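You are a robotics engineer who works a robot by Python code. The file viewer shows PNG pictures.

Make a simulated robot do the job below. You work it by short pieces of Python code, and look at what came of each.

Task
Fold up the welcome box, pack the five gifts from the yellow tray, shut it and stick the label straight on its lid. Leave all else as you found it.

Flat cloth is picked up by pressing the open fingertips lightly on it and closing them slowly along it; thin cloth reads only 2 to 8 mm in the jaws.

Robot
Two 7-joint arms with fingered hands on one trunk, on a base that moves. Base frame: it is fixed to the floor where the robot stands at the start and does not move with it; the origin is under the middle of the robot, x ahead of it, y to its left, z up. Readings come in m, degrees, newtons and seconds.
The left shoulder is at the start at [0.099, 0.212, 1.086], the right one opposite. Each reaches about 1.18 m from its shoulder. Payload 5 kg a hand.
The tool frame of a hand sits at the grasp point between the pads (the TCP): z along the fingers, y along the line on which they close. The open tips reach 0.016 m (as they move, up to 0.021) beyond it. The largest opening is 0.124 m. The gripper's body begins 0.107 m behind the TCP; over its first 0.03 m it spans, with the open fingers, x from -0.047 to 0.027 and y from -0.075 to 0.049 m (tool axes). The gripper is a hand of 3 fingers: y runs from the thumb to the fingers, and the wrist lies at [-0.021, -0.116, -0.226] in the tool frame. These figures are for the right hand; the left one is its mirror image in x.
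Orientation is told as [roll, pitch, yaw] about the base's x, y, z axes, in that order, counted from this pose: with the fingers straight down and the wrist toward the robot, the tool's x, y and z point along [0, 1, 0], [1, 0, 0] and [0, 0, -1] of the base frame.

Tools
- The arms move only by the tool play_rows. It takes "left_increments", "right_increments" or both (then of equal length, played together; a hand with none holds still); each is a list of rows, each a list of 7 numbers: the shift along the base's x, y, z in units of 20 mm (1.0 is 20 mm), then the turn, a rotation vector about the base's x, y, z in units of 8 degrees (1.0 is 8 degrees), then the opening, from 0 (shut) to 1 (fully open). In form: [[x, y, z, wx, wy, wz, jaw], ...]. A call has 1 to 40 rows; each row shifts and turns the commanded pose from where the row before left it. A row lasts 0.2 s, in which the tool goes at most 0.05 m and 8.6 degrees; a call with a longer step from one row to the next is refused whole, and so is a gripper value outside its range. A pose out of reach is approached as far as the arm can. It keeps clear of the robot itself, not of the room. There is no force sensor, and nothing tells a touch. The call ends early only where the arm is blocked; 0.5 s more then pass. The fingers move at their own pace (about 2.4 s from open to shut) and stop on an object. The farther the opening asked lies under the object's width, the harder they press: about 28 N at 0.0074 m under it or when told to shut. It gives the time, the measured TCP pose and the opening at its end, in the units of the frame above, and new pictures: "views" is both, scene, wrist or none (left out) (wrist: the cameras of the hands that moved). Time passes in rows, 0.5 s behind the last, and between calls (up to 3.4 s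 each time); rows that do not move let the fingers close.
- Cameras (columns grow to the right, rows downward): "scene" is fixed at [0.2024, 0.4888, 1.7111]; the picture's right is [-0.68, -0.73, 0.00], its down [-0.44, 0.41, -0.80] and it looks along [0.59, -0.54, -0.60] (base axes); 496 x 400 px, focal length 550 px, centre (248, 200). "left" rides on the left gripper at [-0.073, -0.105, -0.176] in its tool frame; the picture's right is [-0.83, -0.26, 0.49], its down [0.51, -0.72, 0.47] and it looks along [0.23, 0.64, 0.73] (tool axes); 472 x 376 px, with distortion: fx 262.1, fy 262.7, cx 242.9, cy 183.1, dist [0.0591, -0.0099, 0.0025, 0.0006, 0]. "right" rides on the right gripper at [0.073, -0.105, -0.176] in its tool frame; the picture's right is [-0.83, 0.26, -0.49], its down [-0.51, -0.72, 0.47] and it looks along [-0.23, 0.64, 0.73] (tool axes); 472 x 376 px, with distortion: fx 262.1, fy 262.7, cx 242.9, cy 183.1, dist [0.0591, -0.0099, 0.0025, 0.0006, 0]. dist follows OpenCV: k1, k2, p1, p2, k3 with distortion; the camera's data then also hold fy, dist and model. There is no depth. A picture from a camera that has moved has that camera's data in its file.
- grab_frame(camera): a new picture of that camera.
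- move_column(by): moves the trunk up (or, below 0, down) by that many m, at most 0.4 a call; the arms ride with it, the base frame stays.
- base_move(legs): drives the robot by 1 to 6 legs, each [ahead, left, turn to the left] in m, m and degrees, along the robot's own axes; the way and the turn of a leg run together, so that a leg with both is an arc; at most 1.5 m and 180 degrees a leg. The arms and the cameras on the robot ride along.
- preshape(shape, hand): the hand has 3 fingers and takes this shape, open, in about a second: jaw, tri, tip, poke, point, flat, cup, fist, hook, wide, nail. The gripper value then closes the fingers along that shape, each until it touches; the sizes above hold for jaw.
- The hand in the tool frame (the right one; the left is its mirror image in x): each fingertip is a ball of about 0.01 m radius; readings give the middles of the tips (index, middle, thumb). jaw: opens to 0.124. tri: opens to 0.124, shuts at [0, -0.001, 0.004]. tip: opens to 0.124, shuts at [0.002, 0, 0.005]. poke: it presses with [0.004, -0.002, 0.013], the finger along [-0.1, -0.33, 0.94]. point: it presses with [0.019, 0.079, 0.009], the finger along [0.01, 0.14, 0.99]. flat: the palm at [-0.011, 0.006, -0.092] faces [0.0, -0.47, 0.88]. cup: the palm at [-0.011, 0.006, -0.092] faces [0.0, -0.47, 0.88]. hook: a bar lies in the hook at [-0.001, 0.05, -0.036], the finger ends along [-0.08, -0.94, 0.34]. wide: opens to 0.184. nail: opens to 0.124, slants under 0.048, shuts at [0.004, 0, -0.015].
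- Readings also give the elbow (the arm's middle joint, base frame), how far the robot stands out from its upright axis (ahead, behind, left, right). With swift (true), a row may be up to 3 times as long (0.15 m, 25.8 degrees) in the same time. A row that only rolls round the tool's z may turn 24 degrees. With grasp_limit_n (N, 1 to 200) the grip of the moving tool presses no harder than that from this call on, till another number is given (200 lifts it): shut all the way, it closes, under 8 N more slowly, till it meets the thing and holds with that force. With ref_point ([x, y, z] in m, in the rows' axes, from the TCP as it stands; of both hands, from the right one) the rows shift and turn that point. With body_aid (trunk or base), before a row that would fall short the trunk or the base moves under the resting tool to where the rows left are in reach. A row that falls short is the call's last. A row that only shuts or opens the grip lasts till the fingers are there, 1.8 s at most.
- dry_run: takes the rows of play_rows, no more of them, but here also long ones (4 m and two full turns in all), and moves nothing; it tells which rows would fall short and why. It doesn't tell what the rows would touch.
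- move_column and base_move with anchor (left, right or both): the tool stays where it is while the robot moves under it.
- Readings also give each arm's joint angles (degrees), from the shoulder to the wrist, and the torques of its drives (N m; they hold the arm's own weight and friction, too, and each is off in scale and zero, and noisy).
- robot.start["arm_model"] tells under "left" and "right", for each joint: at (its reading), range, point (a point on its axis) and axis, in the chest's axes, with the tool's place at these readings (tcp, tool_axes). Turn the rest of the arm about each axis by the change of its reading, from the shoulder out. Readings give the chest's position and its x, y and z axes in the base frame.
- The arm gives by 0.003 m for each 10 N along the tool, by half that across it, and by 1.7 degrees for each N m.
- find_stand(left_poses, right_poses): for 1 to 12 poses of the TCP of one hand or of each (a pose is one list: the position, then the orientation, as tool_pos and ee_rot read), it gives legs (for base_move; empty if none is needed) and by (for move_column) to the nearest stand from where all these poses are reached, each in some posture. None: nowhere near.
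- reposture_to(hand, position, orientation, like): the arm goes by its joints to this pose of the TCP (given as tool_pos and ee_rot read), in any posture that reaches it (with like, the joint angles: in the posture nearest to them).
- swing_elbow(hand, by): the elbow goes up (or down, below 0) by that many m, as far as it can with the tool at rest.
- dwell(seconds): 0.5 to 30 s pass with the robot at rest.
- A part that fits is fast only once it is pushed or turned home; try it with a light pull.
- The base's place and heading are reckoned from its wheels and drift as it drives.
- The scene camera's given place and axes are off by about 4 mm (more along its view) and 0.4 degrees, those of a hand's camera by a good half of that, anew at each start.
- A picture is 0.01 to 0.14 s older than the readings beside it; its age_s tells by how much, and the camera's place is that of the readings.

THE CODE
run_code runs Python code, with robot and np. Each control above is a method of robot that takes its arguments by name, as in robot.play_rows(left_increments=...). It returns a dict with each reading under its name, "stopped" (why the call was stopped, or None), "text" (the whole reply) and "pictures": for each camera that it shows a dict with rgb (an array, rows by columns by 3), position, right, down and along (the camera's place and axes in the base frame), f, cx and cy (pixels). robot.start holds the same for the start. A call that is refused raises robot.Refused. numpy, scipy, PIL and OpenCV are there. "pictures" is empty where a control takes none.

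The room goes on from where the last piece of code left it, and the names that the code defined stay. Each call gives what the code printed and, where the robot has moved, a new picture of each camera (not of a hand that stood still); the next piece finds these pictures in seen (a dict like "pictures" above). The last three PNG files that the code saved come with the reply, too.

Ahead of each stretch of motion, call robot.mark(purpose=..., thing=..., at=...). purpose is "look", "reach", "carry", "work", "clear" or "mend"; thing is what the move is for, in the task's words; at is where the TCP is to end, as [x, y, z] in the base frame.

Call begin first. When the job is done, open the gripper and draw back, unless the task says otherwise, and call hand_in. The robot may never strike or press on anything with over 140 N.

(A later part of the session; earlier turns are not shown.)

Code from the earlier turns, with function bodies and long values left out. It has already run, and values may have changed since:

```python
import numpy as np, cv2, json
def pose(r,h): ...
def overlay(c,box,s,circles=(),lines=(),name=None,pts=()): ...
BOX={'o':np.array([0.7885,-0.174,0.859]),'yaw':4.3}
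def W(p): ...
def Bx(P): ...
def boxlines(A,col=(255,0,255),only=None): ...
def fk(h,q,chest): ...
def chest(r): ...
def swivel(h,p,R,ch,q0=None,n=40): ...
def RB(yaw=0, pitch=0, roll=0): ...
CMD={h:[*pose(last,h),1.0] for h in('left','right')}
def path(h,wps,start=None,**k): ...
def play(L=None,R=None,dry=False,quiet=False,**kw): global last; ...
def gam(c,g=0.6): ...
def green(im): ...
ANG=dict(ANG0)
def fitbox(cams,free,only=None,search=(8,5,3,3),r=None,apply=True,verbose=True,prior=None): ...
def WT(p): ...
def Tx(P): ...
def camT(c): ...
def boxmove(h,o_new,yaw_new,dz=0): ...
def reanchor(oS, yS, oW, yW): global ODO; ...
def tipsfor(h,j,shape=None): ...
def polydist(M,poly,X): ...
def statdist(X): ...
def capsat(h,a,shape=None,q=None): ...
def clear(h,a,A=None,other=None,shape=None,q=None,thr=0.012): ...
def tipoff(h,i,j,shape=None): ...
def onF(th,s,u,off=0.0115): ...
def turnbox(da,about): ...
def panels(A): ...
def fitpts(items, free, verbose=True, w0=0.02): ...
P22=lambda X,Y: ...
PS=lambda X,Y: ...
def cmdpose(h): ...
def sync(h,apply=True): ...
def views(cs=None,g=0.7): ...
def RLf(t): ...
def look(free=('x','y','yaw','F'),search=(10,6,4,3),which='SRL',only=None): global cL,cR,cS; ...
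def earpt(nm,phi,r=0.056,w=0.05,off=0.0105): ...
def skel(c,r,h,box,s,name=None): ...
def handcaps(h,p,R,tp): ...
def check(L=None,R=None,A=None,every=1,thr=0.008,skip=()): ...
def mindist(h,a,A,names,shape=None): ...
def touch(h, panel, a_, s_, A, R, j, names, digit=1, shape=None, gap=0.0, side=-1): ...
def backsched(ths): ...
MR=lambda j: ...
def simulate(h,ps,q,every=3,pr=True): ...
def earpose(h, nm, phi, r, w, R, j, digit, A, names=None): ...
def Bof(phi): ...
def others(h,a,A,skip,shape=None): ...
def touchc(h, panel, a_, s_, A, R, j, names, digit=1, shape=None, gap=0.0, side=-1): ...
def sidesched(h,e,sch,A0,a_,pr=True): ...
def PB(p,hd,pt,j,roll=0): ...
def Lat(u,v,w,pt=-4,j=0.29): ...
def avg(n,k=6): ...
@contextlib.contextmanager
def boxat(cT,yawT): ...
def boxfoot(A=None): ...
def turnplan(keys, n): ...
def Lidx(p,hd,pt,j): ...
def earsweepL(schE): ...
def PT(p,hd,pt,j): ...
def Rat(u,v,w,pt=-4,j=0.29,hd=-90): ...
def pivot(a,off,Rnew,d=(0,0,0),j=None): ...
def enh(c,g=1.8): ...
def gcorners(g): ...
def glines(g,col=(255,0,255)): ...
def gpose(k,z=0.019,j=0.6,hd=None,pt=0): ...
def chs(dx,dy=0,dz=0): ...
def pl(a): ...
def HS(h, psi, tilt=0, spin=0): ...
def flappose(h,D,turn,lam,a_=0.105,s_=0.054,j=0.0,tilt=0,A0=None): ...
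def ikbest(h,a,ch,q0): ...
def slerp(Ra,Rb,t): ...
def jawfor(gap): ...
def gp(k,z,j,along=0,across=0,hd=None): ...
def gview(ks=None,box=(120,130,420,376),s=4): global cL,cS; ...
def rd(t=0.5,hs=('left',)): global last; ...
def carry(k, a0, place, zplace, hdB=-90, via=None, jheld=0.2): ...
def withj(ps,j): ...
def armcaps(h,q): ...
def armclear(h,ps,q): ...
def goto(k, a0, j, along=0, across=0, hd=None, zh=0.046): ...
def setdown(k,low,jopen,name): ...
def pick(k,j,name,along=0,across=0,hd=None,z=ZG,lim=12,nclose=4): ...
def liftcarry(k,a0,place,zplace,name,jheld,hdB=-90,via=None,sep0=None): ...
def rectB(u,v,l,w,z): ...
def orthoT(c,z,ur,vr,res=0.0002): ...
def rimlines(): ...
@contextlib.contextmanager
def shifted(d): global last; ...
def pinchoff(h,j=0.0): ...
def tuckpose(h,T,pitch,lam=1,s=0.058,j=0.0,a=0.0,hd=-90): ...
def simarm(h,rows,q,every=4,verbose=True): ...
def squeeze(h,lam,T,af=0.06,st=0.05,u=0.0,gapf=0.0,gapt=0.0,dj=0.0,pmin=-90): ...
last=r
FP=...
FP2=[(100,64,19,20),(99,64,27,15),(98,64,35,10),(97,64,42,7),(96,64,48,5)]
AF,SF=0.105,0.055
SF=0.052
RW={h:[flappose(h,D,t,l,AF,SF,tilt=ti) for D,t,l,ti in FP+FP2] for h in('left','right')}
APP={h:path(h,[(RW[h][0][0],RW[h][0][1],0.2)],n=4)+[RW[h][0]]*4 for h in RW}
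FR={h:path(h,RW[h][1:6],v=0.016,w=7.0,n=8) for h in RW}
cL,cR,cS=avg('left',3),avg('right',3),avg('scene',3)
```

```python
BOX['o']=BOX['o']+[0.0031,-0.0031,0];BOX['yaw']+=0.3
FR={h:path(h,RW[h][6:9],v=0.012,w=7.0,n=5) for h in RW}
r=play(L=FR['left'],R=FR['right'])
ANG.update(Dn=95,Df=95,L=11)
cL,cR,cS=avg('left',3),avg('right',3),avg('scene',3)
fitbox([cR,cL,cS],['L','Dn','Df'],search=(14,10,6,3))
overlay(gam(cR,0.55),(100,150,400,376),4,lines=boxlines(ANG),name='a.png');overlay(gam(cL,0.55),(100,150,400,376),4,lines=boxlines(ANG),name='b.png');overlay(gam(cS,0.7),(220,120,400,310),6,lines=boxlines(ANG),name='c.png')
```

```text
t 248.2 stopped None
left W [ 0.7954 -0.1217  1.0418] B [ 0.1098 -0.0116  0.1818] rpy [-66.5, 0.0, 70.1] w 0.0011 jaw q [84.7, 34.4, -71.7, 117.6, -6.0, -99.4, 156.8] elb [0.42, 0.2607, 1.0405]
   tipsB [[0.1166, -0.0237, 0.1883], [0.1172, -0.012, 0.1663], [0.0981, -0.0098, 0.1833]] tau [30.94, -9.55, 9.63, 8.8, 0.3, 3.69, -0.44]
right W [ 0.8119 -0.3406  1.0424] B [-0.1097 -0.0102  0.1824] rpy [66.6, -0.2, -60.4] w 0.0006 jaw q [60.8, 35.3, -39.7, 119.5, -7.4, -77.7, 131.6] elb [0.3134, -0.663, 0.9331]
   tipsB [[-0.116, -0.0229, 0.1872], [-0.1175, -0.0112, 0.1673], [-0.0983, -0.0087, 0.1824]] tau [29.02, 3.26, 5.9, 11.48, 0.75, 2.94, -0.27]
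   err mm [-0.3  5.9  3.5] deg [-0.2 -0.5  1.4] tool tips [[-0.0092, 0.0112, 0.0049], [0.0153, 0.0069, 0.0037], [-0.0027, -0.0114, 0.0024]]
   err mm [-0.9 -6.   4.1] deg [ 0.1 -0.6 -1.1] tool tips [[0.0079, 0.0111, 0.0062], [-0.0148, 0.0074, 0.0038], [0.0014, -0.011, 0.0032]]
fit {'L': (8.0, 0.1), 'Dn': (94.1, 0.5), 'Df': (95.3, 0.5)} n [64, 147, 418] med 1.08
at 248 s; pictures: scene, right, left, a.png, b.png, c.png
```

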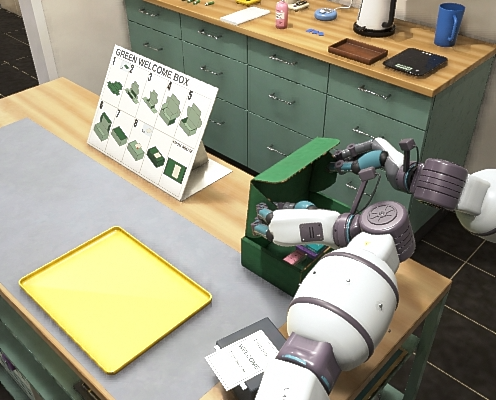

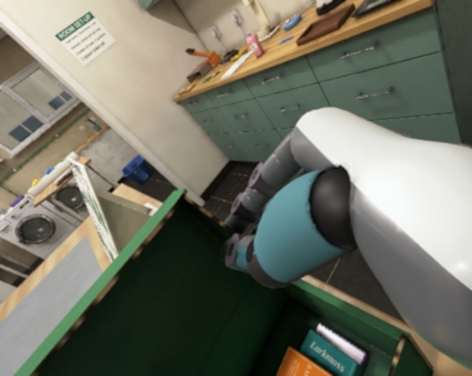

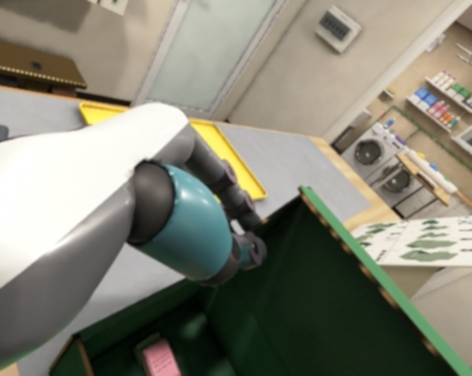

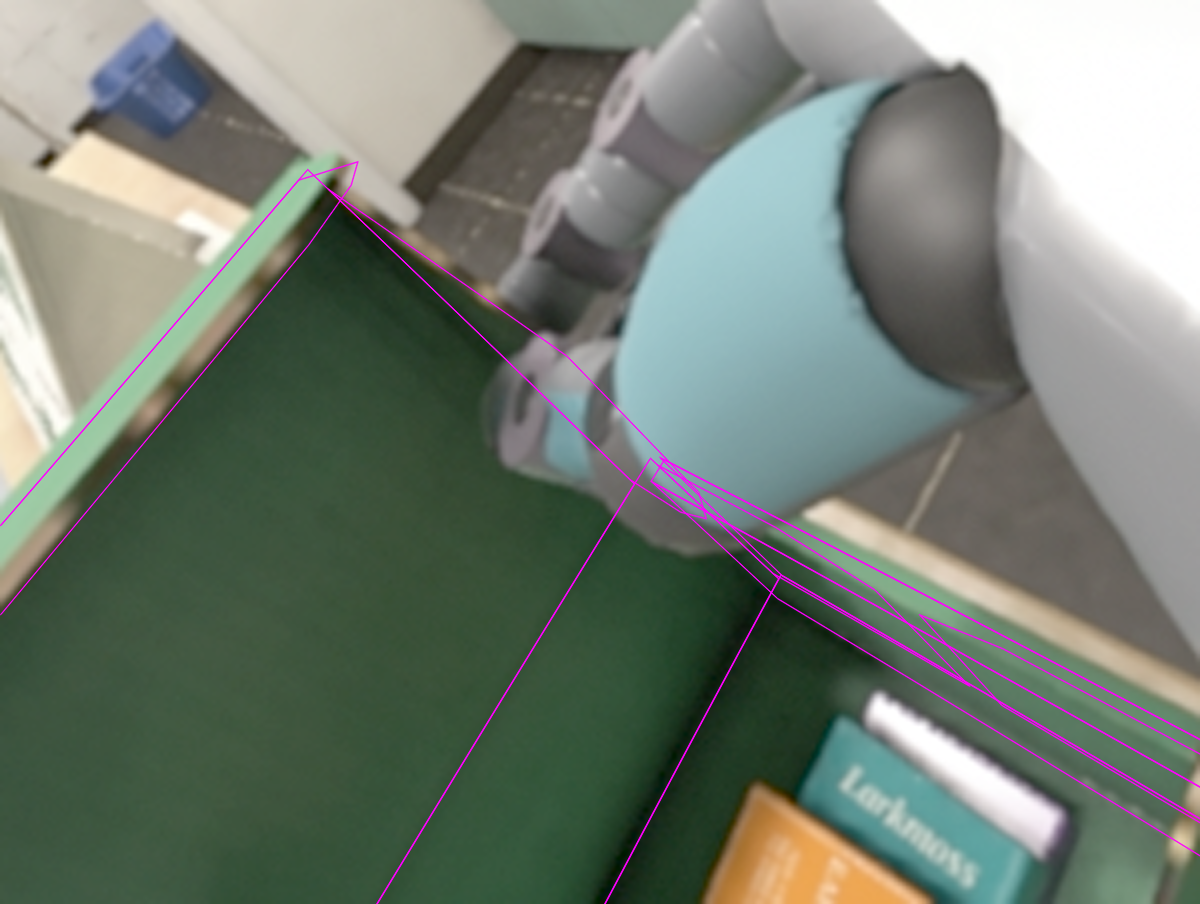

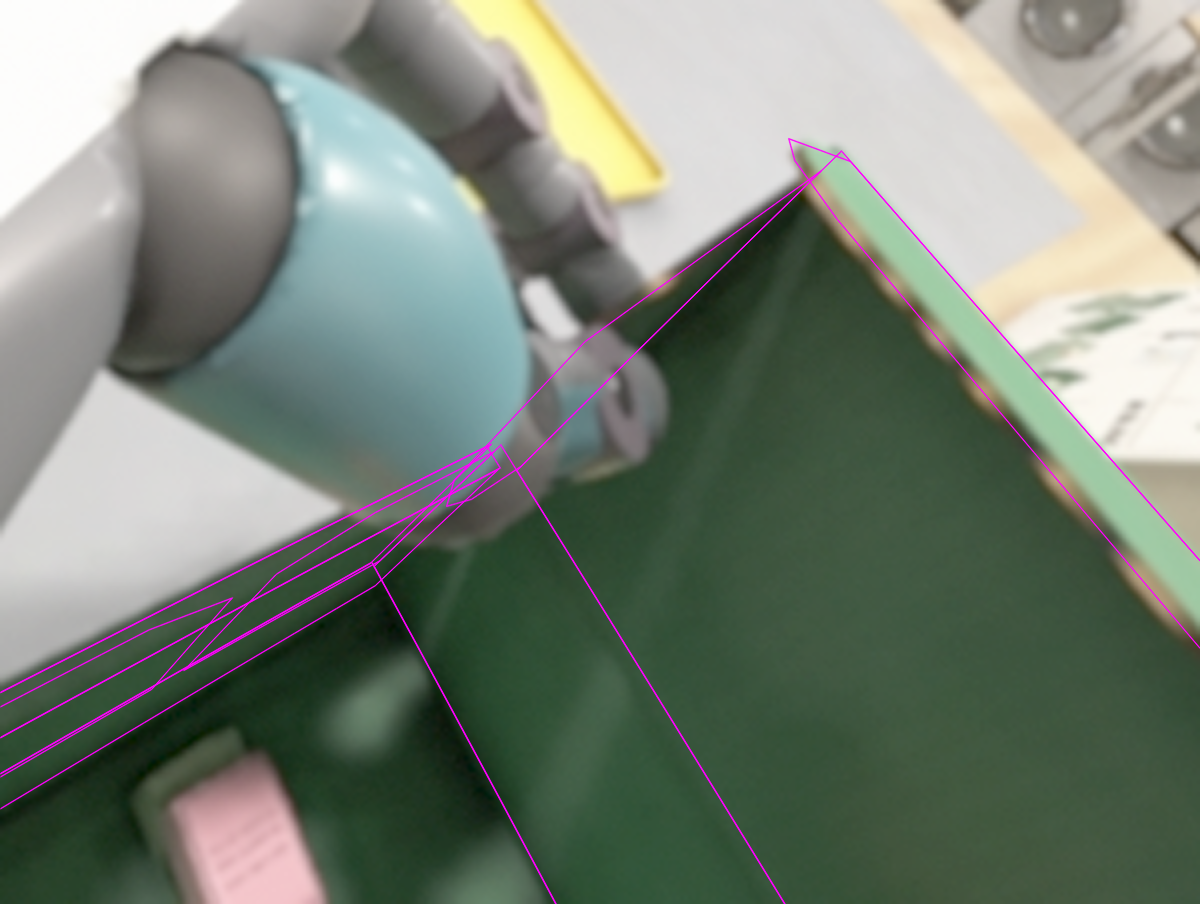

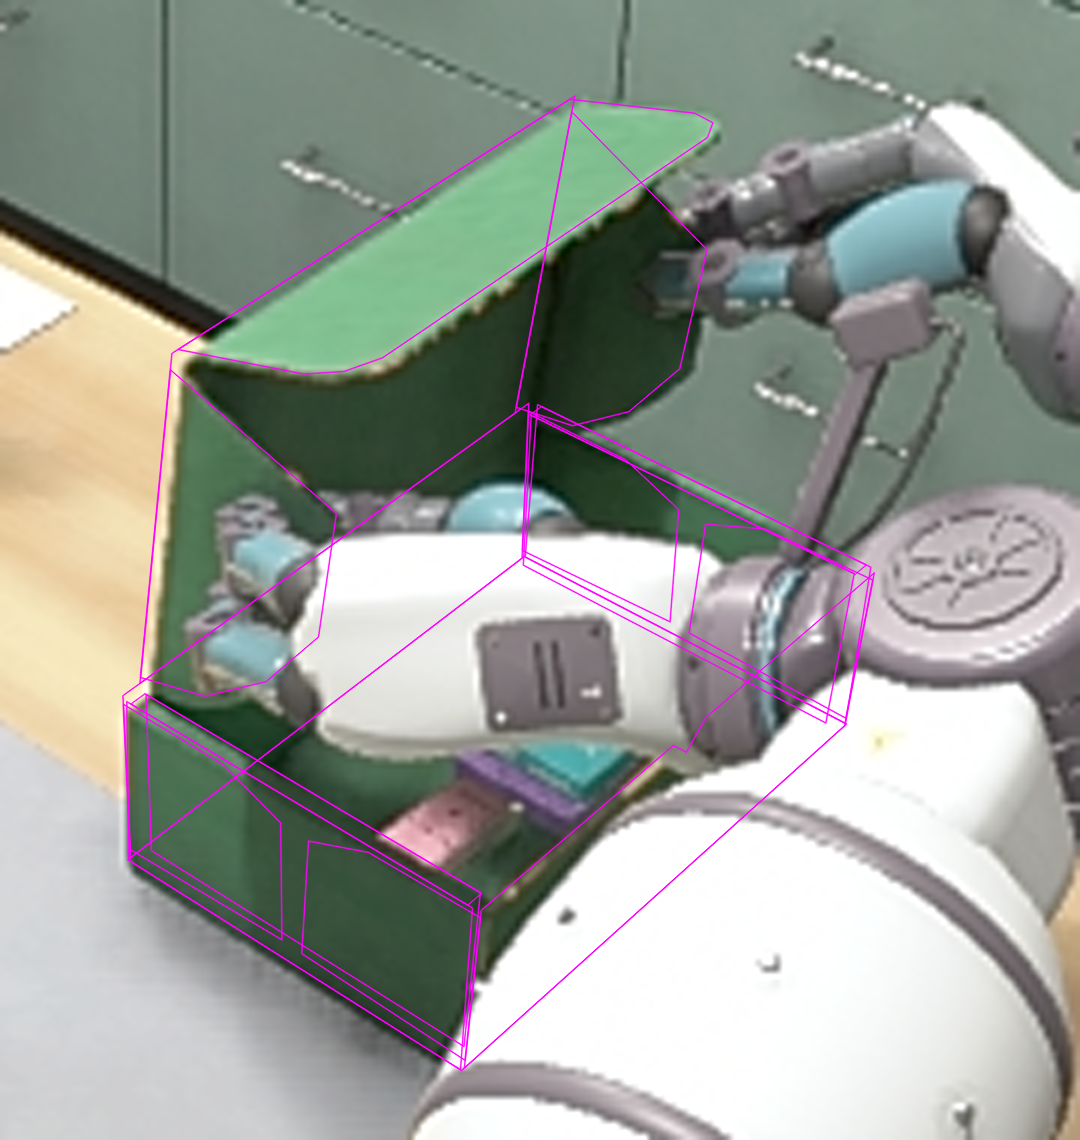

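```python
def armclr_q(h,q):
    pts=fk(h,q,chest(last))[2];X=np.r_[np.linspace(pts[3],pts[5],16),np.linspace(pts[1],pts[3],6)];d=statdist(X);return {k:round(float(d[k].min()-0.07),3) for k in('table','label','dispenser')}
for D,t,l,ti in [(100,64,35,12),(99,64,42,9),(98,64,48,7)]:
    a=flappose('left',D,t,l,AF,SF,tilt=ti);o=swivel('left',a[0],a[1],chest(last),q0=last['left_joint angles'])
    print(l)
    for x in o[::2]: print('  ',x[0].round(0).tolist(),x[1].round(2).tolist(),armclr_q('left',x[0]))
print(armclr_q('left',np.array(last['left_joint angles'])))
```

```text
35
   [35.0, -3.0, -21.0, 119.0, -44.0, -59.0, 116.0] [0.17, -0.02, 0.78] {'table': 0.055, 'label': 0.161, 'dispenser': 0.125}
   [32.0, -10.0, -16.0, 119.0, -45.0, -54.0, 110.0] [0.15, -0.08, 0.79] {'table': 0.06, 'label': 0.162, 'dispenser': 0.128}
   [31.0, -17.0, -12.0, 119.0, -44.0, -48.0, 103.0] [0.13, -0.13, 0.8] {'table': 0.065, 'label': 0.162, 'dispenser': 0.129}
   [49.0, 21.0, -42.0, 119.0, -37.0, -79.0, 141.0] [0.27, 0.16, 0.84] {'table': 0.047, 'label': 0.131, 'dispenser': 0.094}
   [60.0, 29.0, -55.0, 119.0, -32.0, -87.0, 152.0] [0.32, 0.22, 0.9] {'table': 0.053, 'label': 0.114, 'dispenser': 0.08}
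   [72.0, 34.0, -69.0, 119.0, -26.0, -93.0, 163.0] [0.37, 0.26, 0.97] {'table': 0.072, 'label': 0.097, 'dispenser': 0.067}
42
   [32.0, -4.0, -20.0, 118.0, -47.0, -54.0, 120.0] [0.14, -0.03, 0.78] {'table': 0.046, 'label': 0.157, 'dispenser': 0.121}
   [30.0, -11.0, -16.0, 118.0, -47.0, -48.0, 114.0] [0.12, -0.08, 0.78] {'table': 0.049, 'label': 0.157, 'dispenser': 0.121}
   [28.0, -17.0, -11.0, 118.0, -46.0, -43.0, 107.0] [0.11, -0.13, 0.8] {'table': 0.053, 'label': 0.157, 'dispenser': 0.121}
   [46.0, 20.0, -41.0, 118.0, -42.0, -75.0, 144.0] [0.24, 0.16, 0.83] {'table': 0.04, 'label': 0.137, 'dispenser': 0.098}
   [56.0, 28.0, -54.0, 118.0, -37.0, -84.0, 154.0] [0.3, 0.22, 0.88] {'table': 0.044, 'label': 0.12, 'dispenser': 0.083}
   [68.0, 34.0, -69.0, 118.0, -31.0, -91.0, 165.0] [0.35, 0.26, 0.95] {'table': 0.058, 'label': 0.104, 'dispenser': 0.07}
48
   [31.0, -0.0, -23.0, 118.0, -50.0, -54.0, 128.0] [0.14, 0.0, 0.78] {'table': 0.035, 'label': 0.154, 'dispenser': 0.117}
   [34.0, 6.0, -28.0, 118.0, -49.0, -59.0, 134.0] [0.16, 0.05, 0.78] {'table': 0.032, 'label': 0.153, 'dispenser': 0.114}
   [38.0, 12.0, -33.0, 118.0, -48.0, -65.0, 139.0] [0.19, 0.1, 0.79] {'table': 0.031, 'label': 0.15, 'dispenser': 0.11}
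   [42.0, 18.0, -39.0, 118.0, -46.0, -70.0, 145.0] [0.22, 0.14, 0.81] {'table': 0.031, 'label': 0.143, 'dispenser': 0.104}
   [52.0, 27.0, -52.0, 118.0, -41.0, -80.0, 155.0] [0.27, 0.21, 0.86] {'table': 0.034, 'label': 0.127, 'dispenser': 0.089}
   [64.0, 33.0, -66.0, 118.0, -36.0, -88.0, 165.0] [0.33, 0.25, 0.93] {'table': 0.043, 'label': 0.111, 'dispenser': 0.075}
{'table': 0.118, 'label': 0.101, 'dispenser': 0.086}
at 248 s; pictures: none, as the robot has not moved
```

```python
FP2=[(101,65,17,21),(101,65,24,17),(101,65,31,13)]
FR={h:[flappose(h,D,t,l,AF,SF,tilt=ti) for D,t,l,ti in FP2] for h in RW}
FR={h:path(h,FR[h],v=0.012,n=5) for h in RW}
robot.mark(purpose='work',thing='lid',at=flappose('left',98,64,48,AF,SF,tilt=7)[0].tolist())
r=play(L=FR['left'],R=FR['right'])
ANG.update(L=29)
cL,cR,cS=avg('left',3),avg('right',3),avg('scene',3)
fitbox([cR,cL,cS],['x','y','yaw','L'],search=(14,10,6,3),apply=False)
fitbox([cR,cL,cS],['L'],search=(14,10,6,3))
overlay(gam(cR,0.55),(100,150,400,376),4,lines=boxlines(ANG),name='a.png');overlay(gam(cS,0.6),(220,130,400,310),6,name='b.png');overlay(gam(cS,0.7),(220,130,400,310),6,lines=boxlines(ANG),name='c.png')
```

```text
t 249.7 stopped None
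left W [ 0.7644 -0.125   1.0137] B [0.1091 0.0196 0.1537] rpy [-77.7, -0.3, 70.9] w 0.0017 jaw q [71.7, 33.1, -67.5, 119.2, -25.7, -95.3, 160.4] elb [0.3728, 0.2509, 0.9642]
   tipsB [[0.1159, 0.0084, 0.1615], [0.1167, 0.0146, 0.1371], [0.0972, 0.0212, 0.1522]] tau [27.83, -6.14, 6.74, 8.54, 0.71, 3.24, -0.62]
right W [ 0.7821 -0.3417  1.0134] B [-0.1084  0.0196  0.1534] rpy [77.6, -0.5, -61.4] w 0.0005 jaw q [51.4, 35.7, -39.4, 121.2, -22.7, -68.9, 143.9] elb [0.2611, -0.6668, 0.8992]
   tipsB [[-0.1153, 0.008, 0.1599], [-0.117, 0.0156, 0.137], [-0.0954, 0.0208, 0.1522]] tau [24.46, 6.1, 4.17, 10.56, 1.04, 2.83, -0.45]
   err mm [-2.4  5.7  4.7] deg [ 0.  -0.8  1.2] tool tips [[-0.0091, 0.0108, 0.0056], [0.0159, 0.0089, 0.005], [0.0007, -0.0115, 0.0035]]
   err mm [-1.5 -5.3  4.4] deg [-0.1 -0.8 -1.1] tool tips [[0.0079, 0.0111, 0.0062], [-0.0161, 0.0094, 0.0037], [-0.0002, -0.0123, 0.0043]]
fit {'x': (-1.3, 0.2), 'y': (0.0, 0.1), 'yaw': (1.2, 0.1), 'L': (26.9, 0.0)} n [123, 130, 515] med 1.06
fit {'L': (27.1, 0.0)} n [113, 137, 499] med 1.25
at 250 s; pictures: scene, right, left, a.png, b.png, c.png
```

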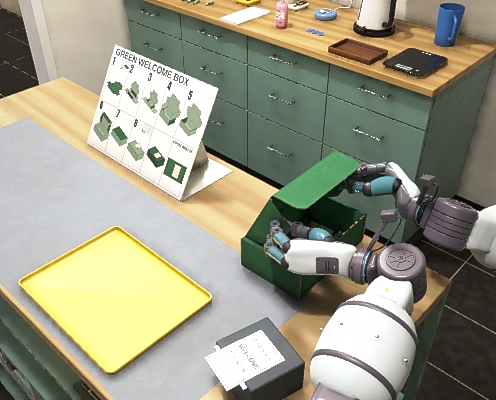

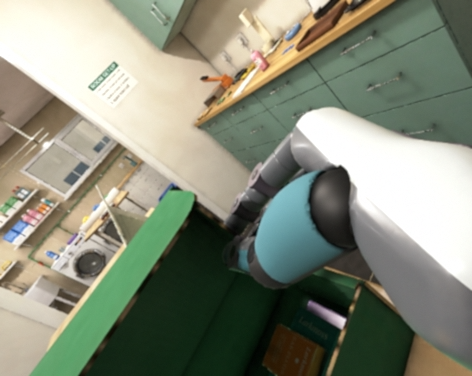

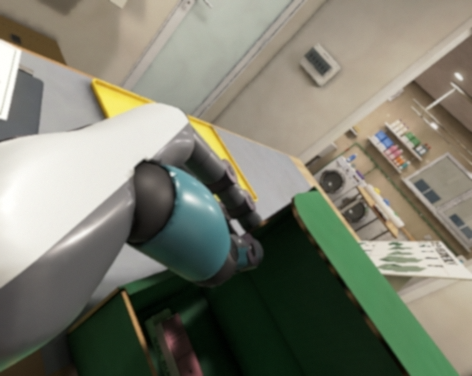

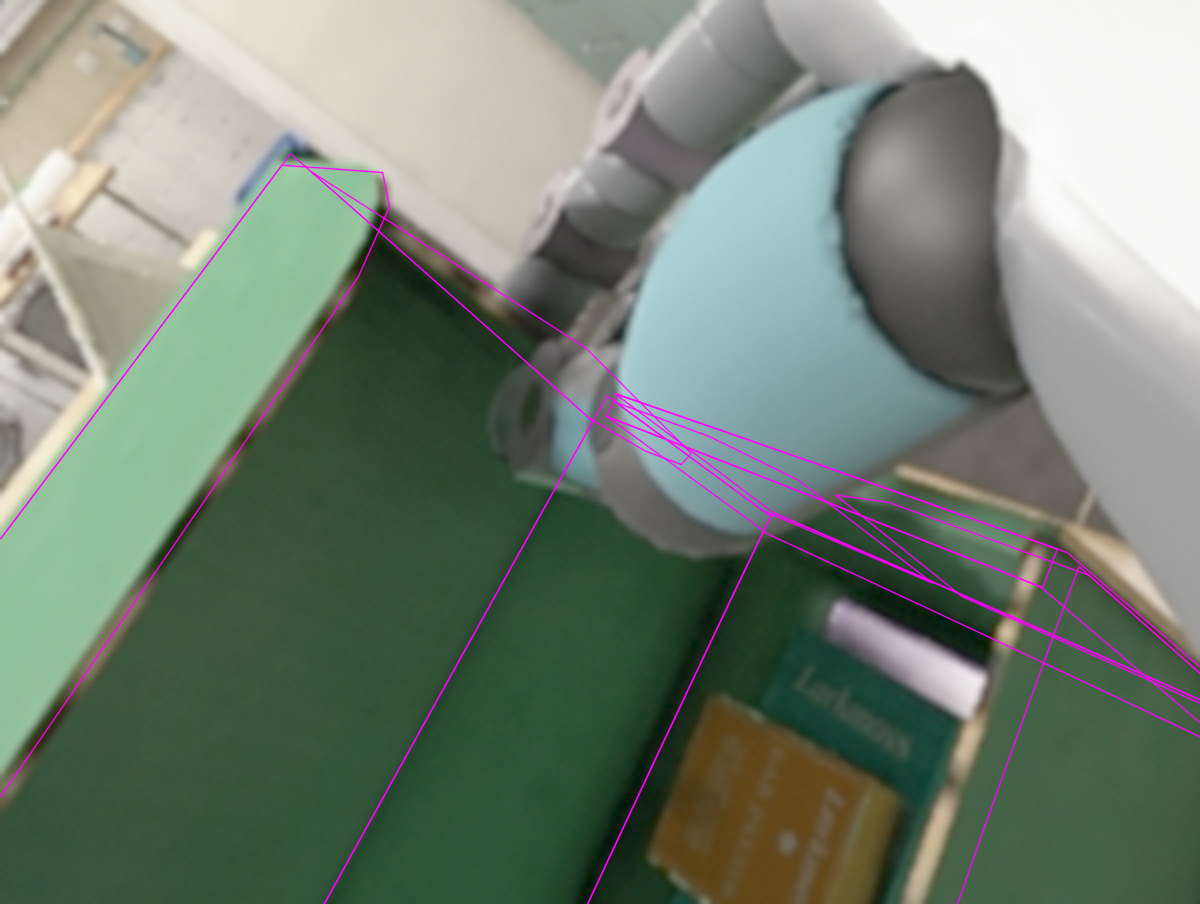

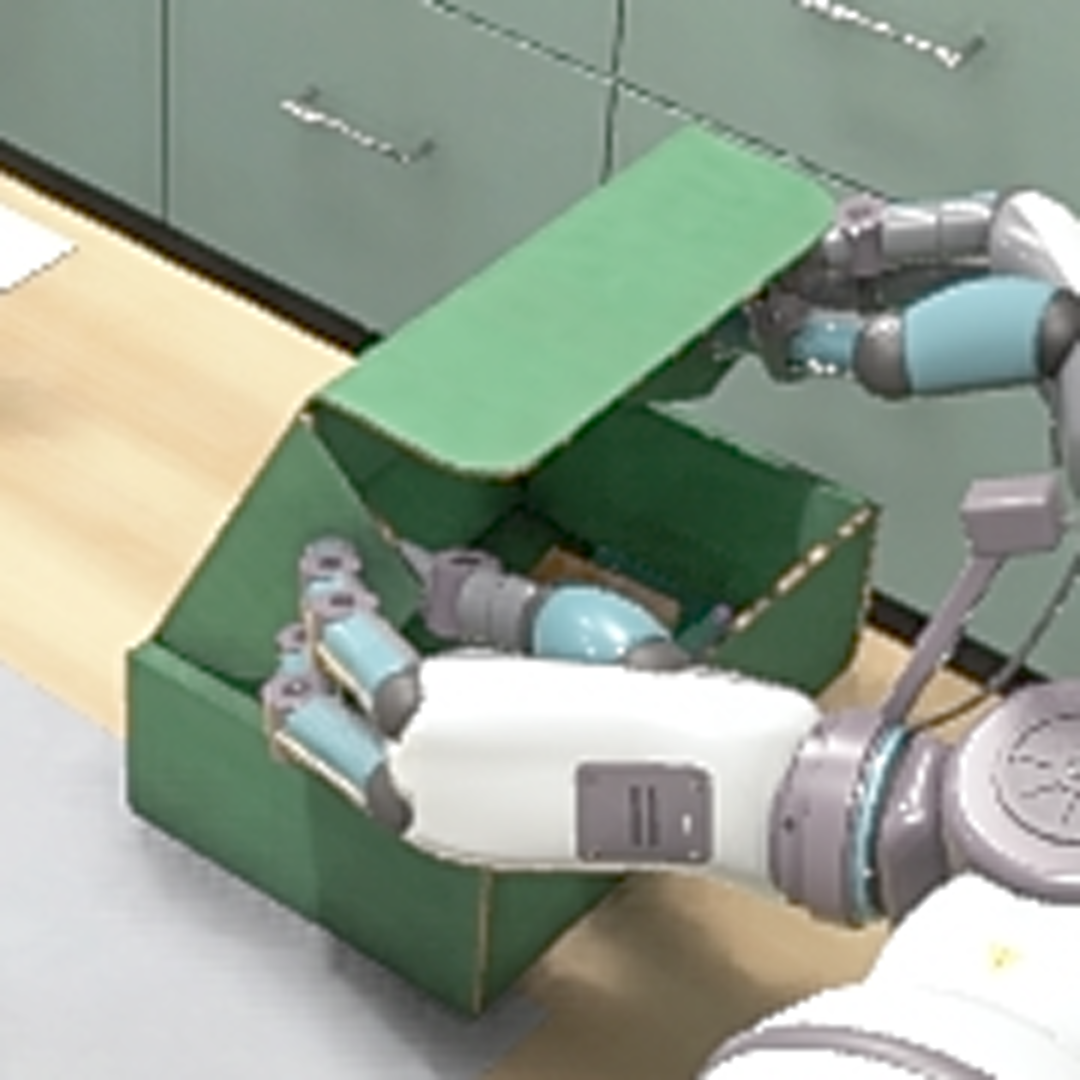

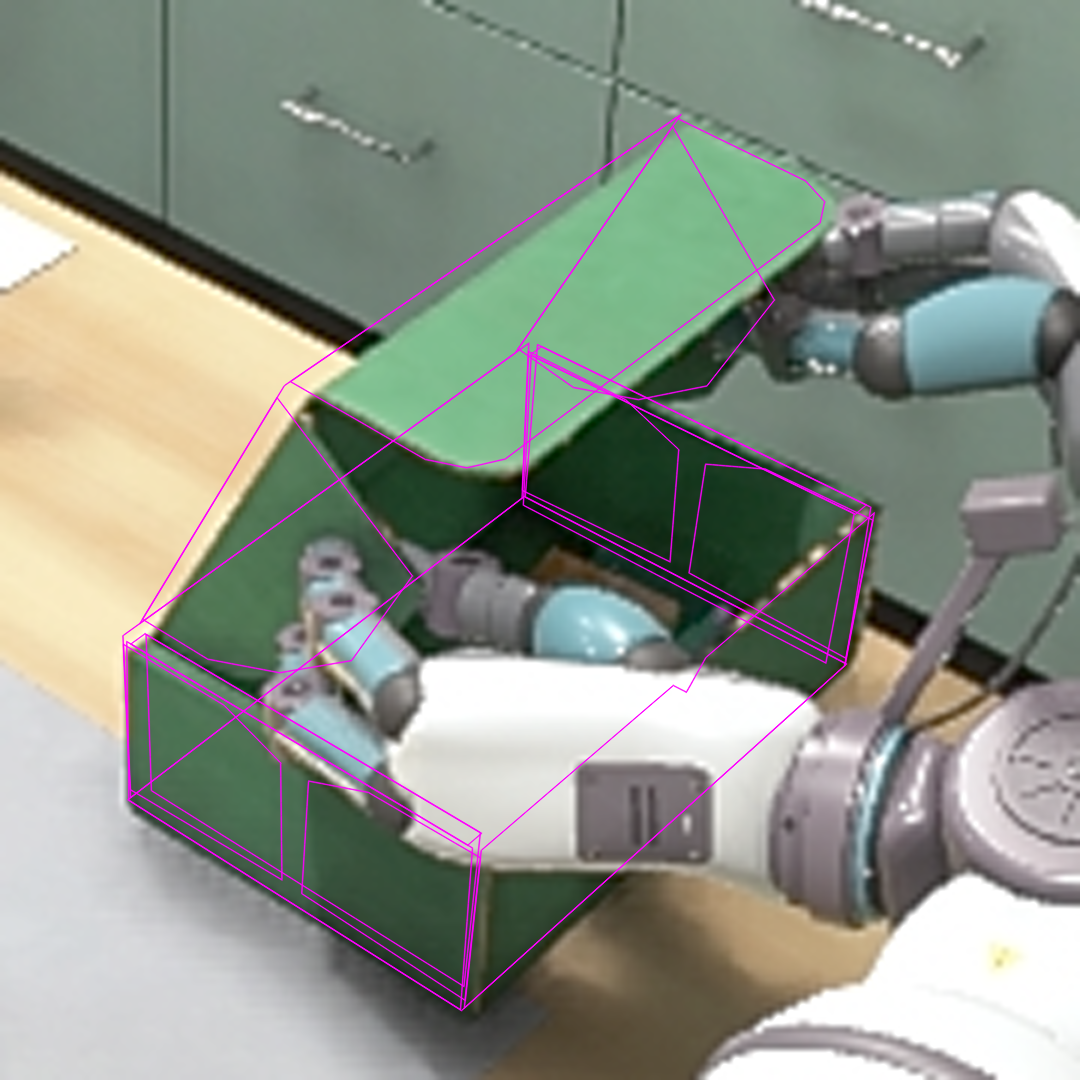

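```python
FP3=[(101,65,38,10),(100,65,45,7),(100,65,51,5)]
FR={h:[flappose(h,D,t,l,AF,SF,tilt=ti) for D,t,l,ti in FP3] for h in RW}
check(L=FR['left'],R=FR['right'],A=[{'Dn':95,'Df':95,'L':l,'T':68} for D,t,l,ti in FP3],thr=0.015,skip=('Dn','Df'))
FR={h:path(h,FR[h],v=0.012,n=5) for h in RW}
print(simarm('left',FR['left'],np.array(last['left_joint angles']),verbose=False),simarm('right',FR['right'],np.array(last['right_joint angles']),verbose=False))
r=play(L=FR['left'],R=FR['right'])
ANG.update(L=49)
cL,cR,cS=avg('left',3),avg('right',3),avg('scene',3)
fitbox([cS],['x','y','yaw','L'],search=(14,10,6,3),apply=False)
fitbox([cR,cL],['x','y','yaw','L'],search=(14,10,6,3),apply=False)
overlay(gam(cR,0.55),(0,100,472,376),2.5,lines=boxlines(ANG),name='a.png');overlay(gam(cS,0.6),(220,150,420,320),6,name='b.png');overlay(gam(cL,0.55),(0,100,472,376),2.5,lines=boxlines(ANG),name='c.png')
```

```text
2  L {eFf: (mid2, 11), T: (thb0, 13), Sf: (mid2, 6), Rf: (mid2, 6), If: (mid2, 6)} R {eFn: (mid2, 11), T: (thb0, 13), Sn: (mid2, 6), Rn: (mid2, 6), In: (mid2, 6)}
rows 3 worst 6 ('left', [67.0, 34.0, -71.0, 117.0, -37.0, -90.0, 170.0], [0.34, 0.25, 0.94]) ('right', [44.0, 35.0, -39.0, 119.0, -35.0, -60.0, 155.0], [0.21, -0.66, 0.87])
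(array([ 66.95469727,  33.6119582 , -70.58574286, 116.56748301,
       -36.56586043, -90.4884924 , 170.        ]), {'margin': 2, 'err': np.float64(0.0), 'clear': np.float64(0.036), 'dq': 3}) (array([ 44.22272328,  34.96964915, -38.95406196, 118.65683469,
       -34.98067609, -59.63110415, 155.24250801]), {'margin': 17, 'err': np.float64(0.0002), 'clear': np.float64(0.033), 'dq': 4})
t 251.1 stopped None
left W [ 0.7468 -0.1276  0.9755] B [0.1079 0.0373 0.1155] rpy [-85.6, -0.2, 70.8] w 0.0022 jaw q [59.7, 30.7, -62.3, 116.6, -41.3, -87.3, 164.7] elb [0.3127, 0.2381, 0.9037]
   tipsB [[0.1146, 0.0266, 0.1237], [0.1146, 0.0302, 0.0993], [0.096, 0.0388, 0.1145]] tau [26.02, -3.77, 6.74, 10.88, -0.31, 2.51, -0.44]
right W [ 0.765  -0.3411  0.9747] B [-0.1064  0.0366  0.1147] rpy [85.8, -0.3, -61.3] w 0.0014 jaw q [41.6, 32.6, -35.8, 118.8, -36.8, -58.3, 153.4] elb [0.2001, -0.6475, 0.8563]
   tipsB [[-0.1132, 0.0259, 0.1243], [-0.114, 0.0304, 0.0984], [-0.0933, 0.0396, 0.1133]] tau [20.1, 7.96, 3.96, 12.5, -0.2, 2.53, -0.34]
   err mm [-2.3  3.5  3.9] deg [-0.  -0.6  1.1] tool tips [[-0.0087, 0.0105, 0.0064], [0.0159, 0.0089, 0.005], [0.0007, -0.0115, 0.0035]]
   err mm [-1.1 -2.2  3.1] deg [ 0.1 -0.8 -1. ] tool tips [[0.01, 0.0107, 0.0063], [-0.0161, 0.0094, 0.0037], [-0.0011, -0.0132, 0.0027]]
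fit {'x': (-2.3, 0.3), 'y': (3.4, 0.4), 'yaw': (1.8, 0.2), 'L': (48.0, 0.2)} n [416] med 0.75
fit {'x': (2.9, 0.2), 'y': (-0.2, 0.2), 'yaw': (0.8, 0.1), 'L': (46.7, 0.0)} n [98, 116] med 1.09
at 251 s; pictures: scene, right, left, a.png, b.png, c.png
```

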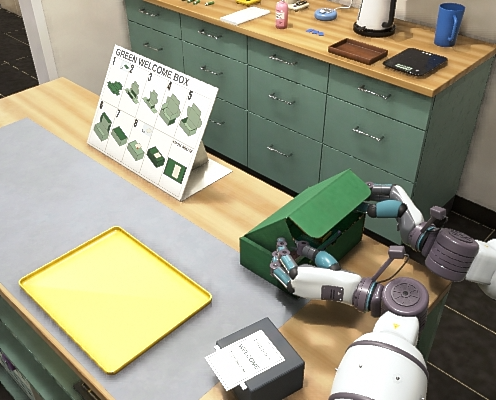

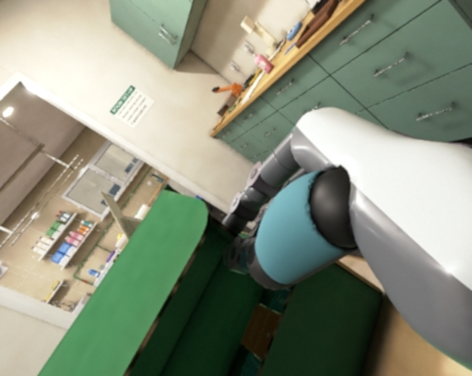

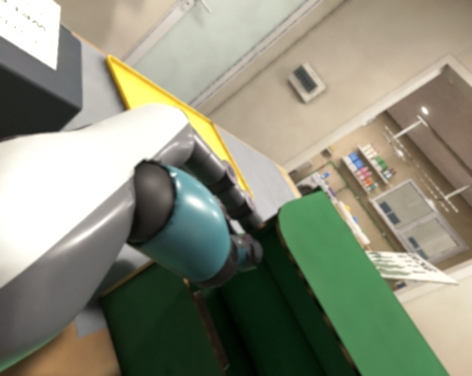

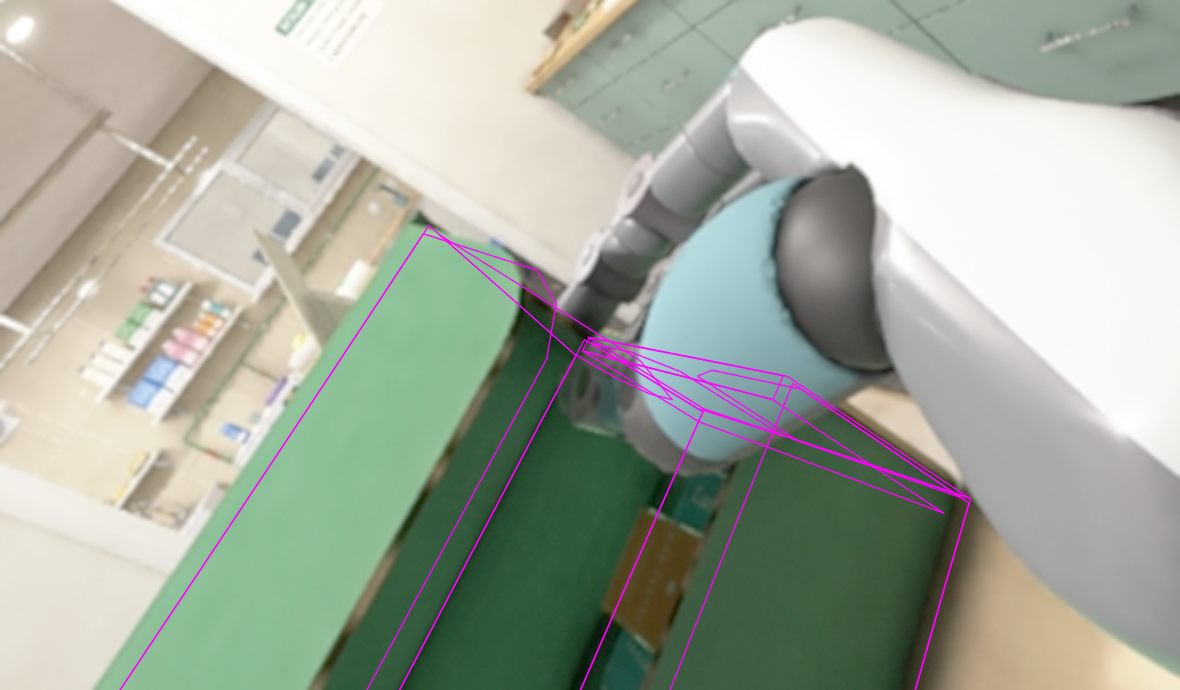

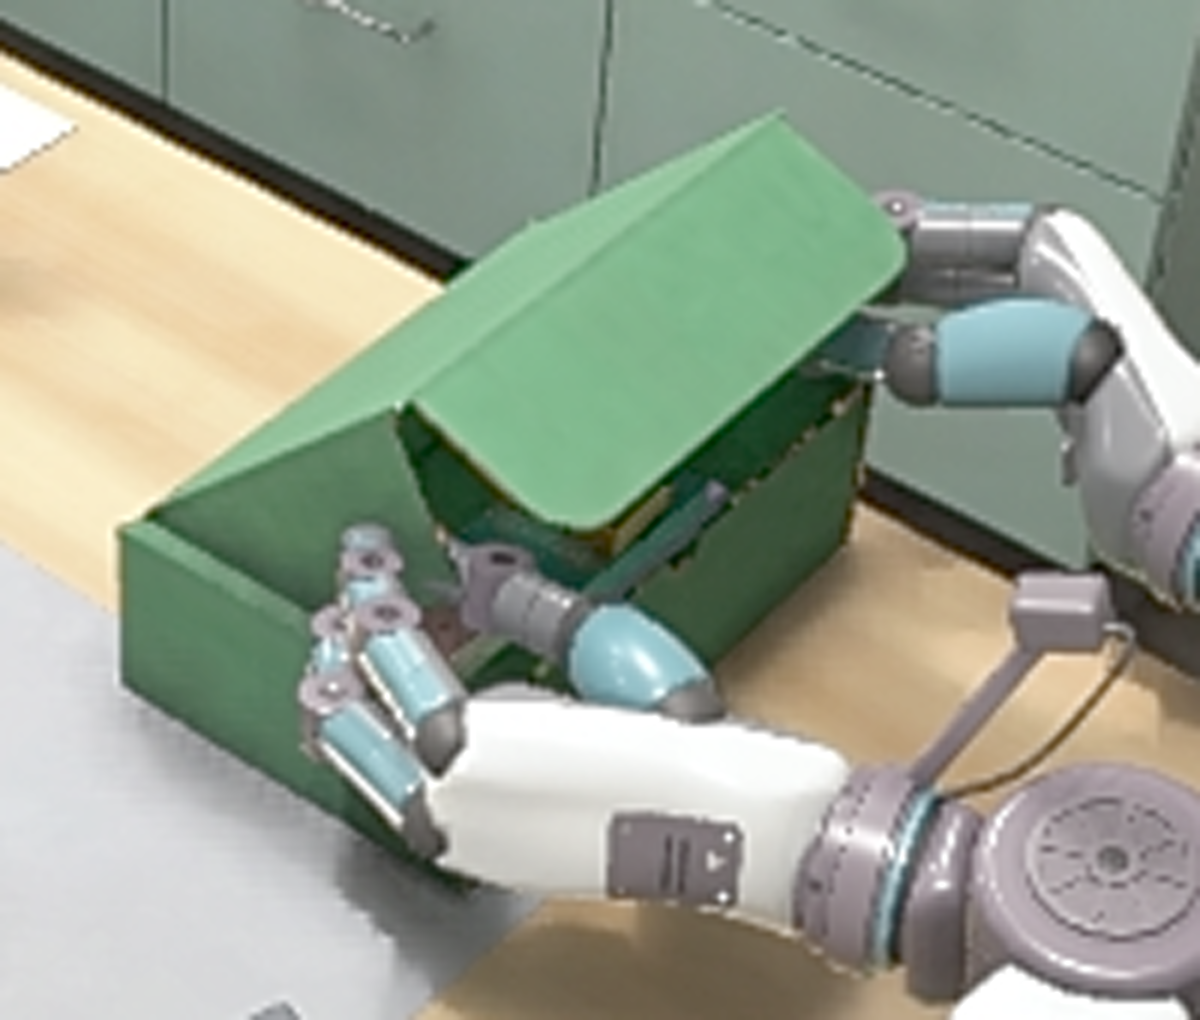

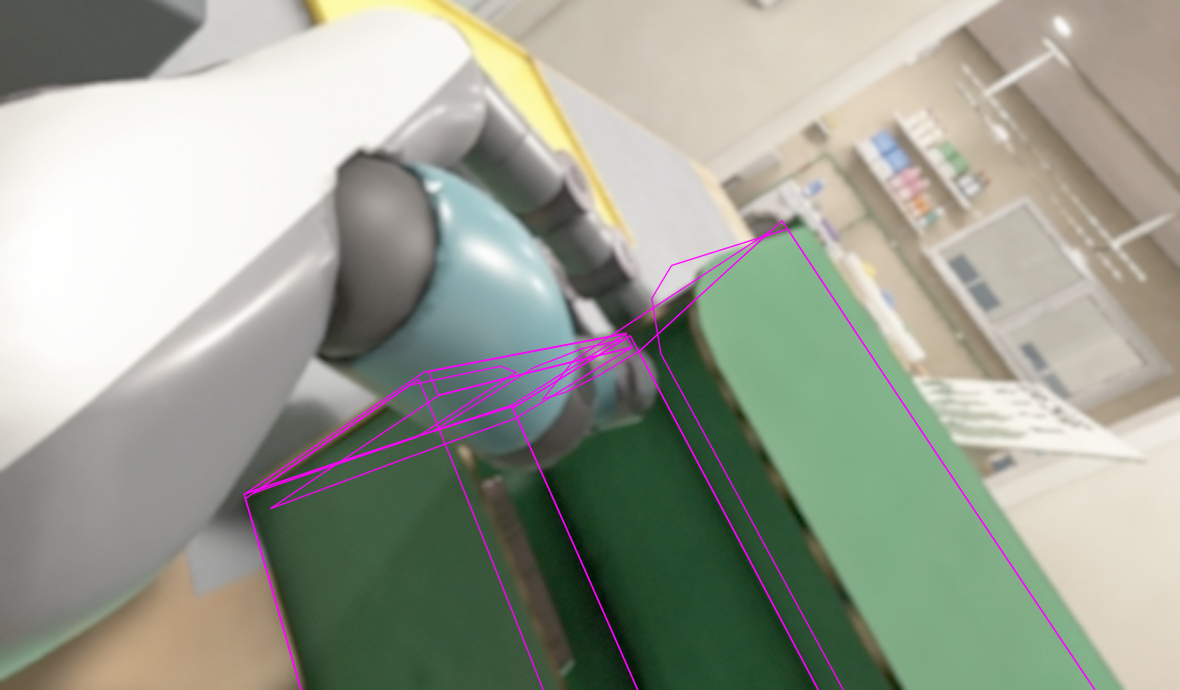

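```python
fitbox([cR,cL,cS],['x','y','yaw','L','T'],search=(10,6,3))
ANG.update(Dn=90,Df=90)
print(Tx(BOX['o']),BOX['yaw'])
RL={}
for h,sg in(('left',1),('right',-1)):
    c=tuple(CMD[h]);b=Bx(c[0]);print(h,b.round(4),Bx(pose(last,h)[0]).round(4))
    z=b[2]+0.004
    o1=(W([sg*0.108,b[1]+0.001,z]),c[1],0.14);o2=(W([sg*0.111,b[1]+0.003,z+0.001]),c[1],0.24)
    w1=(W([sg*0.118,b[1]+0.036,z+0.003]),c[1],0.24)
    if h=='right':
        sq=squeeze(h,44,68,0.07,0.046)[0];tg=(sq[0]+[0,0,0.05],RB(-90,-16),1.0)
        wp=[w1,(W([-0.158,0.105,0.135]),slerp(c[1],tg[1],0.08),0.3),(W([-0.165,0.10,0.20]),slerp(c[1],tg[1],0.35),0.5),(W([-0.10,0.06,0.25]),slerp(c[1],tg[1],0.65),0.8),(W([-0.03,0.02,0.24]),slerp(c[1],tg[1],0.92),1.0),tg]
    else:
        tg=PT([-0.10,0.24,0.19],-62,40,0.3)
        wp=[w1,(W([0.158,0.105,0.14]),slerp(c[1],tg[1],0.08),0.26),(W([0.21,0.115,0.18]),slerp(c[1],tg[1],0.4),0.3),tg]
    RL[h]=[o1,o2,o2]+path(h,wp,start=o2,v=0.032,w=8)
    print(h,len(RL[h]),simarm(h,RL[h],np.array(last[h+'_joint angles']),every=3))
check(L=RL['left'],R=RL['right'],thr=0.012)
play(L=RL['left'],R=RL['right'],dry=True);
```

```text
fit {'x': (0.8, 0.3), 'y': (-0.4, 0.2), 'yaw': (0.7, 0.2), 'L': (46.5, 0.1), 'T': (70.2, 1.6)} n [75, 93, 369] med 1.01
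[ 0.00588182 -0.06391266  0.        ] 95.37927987073392
left [0.1051 0.0348 0.1116] [0.1088 0.0367 0.1155]
   0 [60.0, 31.0, -62.0, 117.0, -40.0, -86.0, 164.0] e 0.0 elb [0.31, 0.24, 0.9] wr [0.5, -0.16, 0.97] clr 0.034
   3 [59.0, 32.0, -62.0, 119.0, -41.0, -87.0, 164.0] e 0.0 elb [0.3, 0.25, 0.9] wr [0.48, -0.15, 0.98] clr 0.041
   6 [58.0, 46.0, -65.0, 130.0, -42.0, -81.0, 160.0] e 0.0 elb [0.26, 0.34, 0.96] wr [0.42, -0.07, 0.99] clr 0.075
   9 [62.0, 62.0, -68.0, 133.0, -45.0, -61.0, 157.0] e 0.0 elb [0.22, 0.42, 1.05] wr [0.42, 0.03, 1.0] clr 0.085
   12 [67.0, 73.0, -68.0, 130.0, -53.0, -38.0, 158.0] e 0.0 elb [0.18, 0.47, 1.13] wr [0.45, 0.12, 1.03] clr 0.071
   15 [41.0, 71.0, -30.0, 123.0, -80.0, -4.0, 170.0] e 0.0 elb [0.14, 0.47, 1.09] wr [0.49, 0.2, 1.07] clr 0.098
   18 [37.0, 58.0, -7.0, 116.0, -70.0, 35.0, 142.0] e 0.0 elb [0.14, 0.42, 1.0] wr [0.54, 0.26, 1.12] clr 0.15
   20 [42.0, 59.0, -9.0, 113.0, -68.0, 45.0, 135.0] e 0.0 elb [0.17, 0.42, 1.02] wr [0.56, 0.27, 1.15] clr 0.179
left 21 (array([ 42.30963385,  58.92730621,  -8.81192589, 112.8952977 ,
       -67.76459481,  45.33055985, 134.60063884]), {'margin': 2, 'err': np.float64(0.0002), 'clear': np.float64(0.034), 'dq': 35})
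right [-0.1034  0.0373  0.1116] [-0.1055  0.0386  0.1147]
   0 [42.0, 34.0, -36.0, 119.0, -34.0, -58.0, 153.0] e 0.0 elb [0.2, -0.65, 0.86] wr [0.51, -0.36, 0.97] clr 0.036
   3 [40.0, 35.0, -35.0, 121.0, -34.0, -58.0, 153.0] e 0.0 elb [0.19, -0.66, 0.87] wr [0.49, -0.36, 0.98] clr 0.046
   6 [41.0, 52.0, -33.0, 131.0, -15.0, -57.0, 144.0] e 0.0 elb [0.17, -0.77, 0.96] wr [0.46, -0.45, 1.04] clr 0.126
   9 [61.0, 64.0, -40.0, 131.0, 20.0, -57.0, 119.0] e 0.0 elb [0.21, -0.83, 1.08] wr [0.49, -0.49, 1.16] clr 0.242
   12 [82.0, 57.0, -48.0, 123.0, 46.0, -70.0, 90.0] e 0.0 elb [0.31, -0.79, 1.11] wr [0.56, -0.45, 1.26] clr 0.318
   15 [96.0, 44.0, -55.0, 110.0, 58.0, -85.0, 69.0] e 0.0 elb [0.41, -0.72, 1.15] wr [0.64, -0.38, 1.32] clr 0.334
   18 [105.0, 30.0, -64.0, 94.0, 63.0, -96.0, 53.0] e 0.0 elb [0.48, -0.62, 1.18] wr [0.72, -0.28, 1.33] clr 0.316
   19 [105.0, 28.0, -65.0, 91.0, 63.0, -97.0, 50.0] e 0.0 elb [0.49, -0.6, 1.18] wr [0.74, -0.26, 1.32] clr 0.309
right 20 (array([105.41838267,  28.12060823, -65.25487888,  91.49897112,
        63.37571967, -96.62297586,  50.33228637]), {'margin': 12, 'err': np.float64(0.0002), 'clear': np.float64(0.036), 'dq': 12})
0  L {Df: (idx2, 0), Sf: (mid2, 10), Rf: (mid2, 10)} R {Dn: (idx2, 1), Sn: (mid2, 10), Rn: (mid2, 10)}
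1  L {Df: (idx2, 9)} R {Dn: (idx2, 9)}
3  L {Df: (thb2, 10)} R {Dn: (thb2, 11)}
rows 21 worst 0 ('left', [42.0, 59.0, -9.0, 113.0, -68.0, 45.0, 135.0], [0.17, 0.42, 1.02]) ('right', [105.0, 28.0, -65.0, 91.0, 63.0, -97.0, 50.0], [0.49, -0.6, 1.18])
21 rows: every row is in reach
left fingertips at the last pose, as now bent (base frame): [[0.664, 0.048, 1.052], [0.684, 0.063, 1.053], [0.662, 0.069, 1.041]]
right fingertips at the last pose, as now bent (base frame): [[0.79, -0.223, 1.067], [0.791, -0.249, 1.069], [0.769, -0.236, 1.076]]
at 251 s; pictures: scene
```

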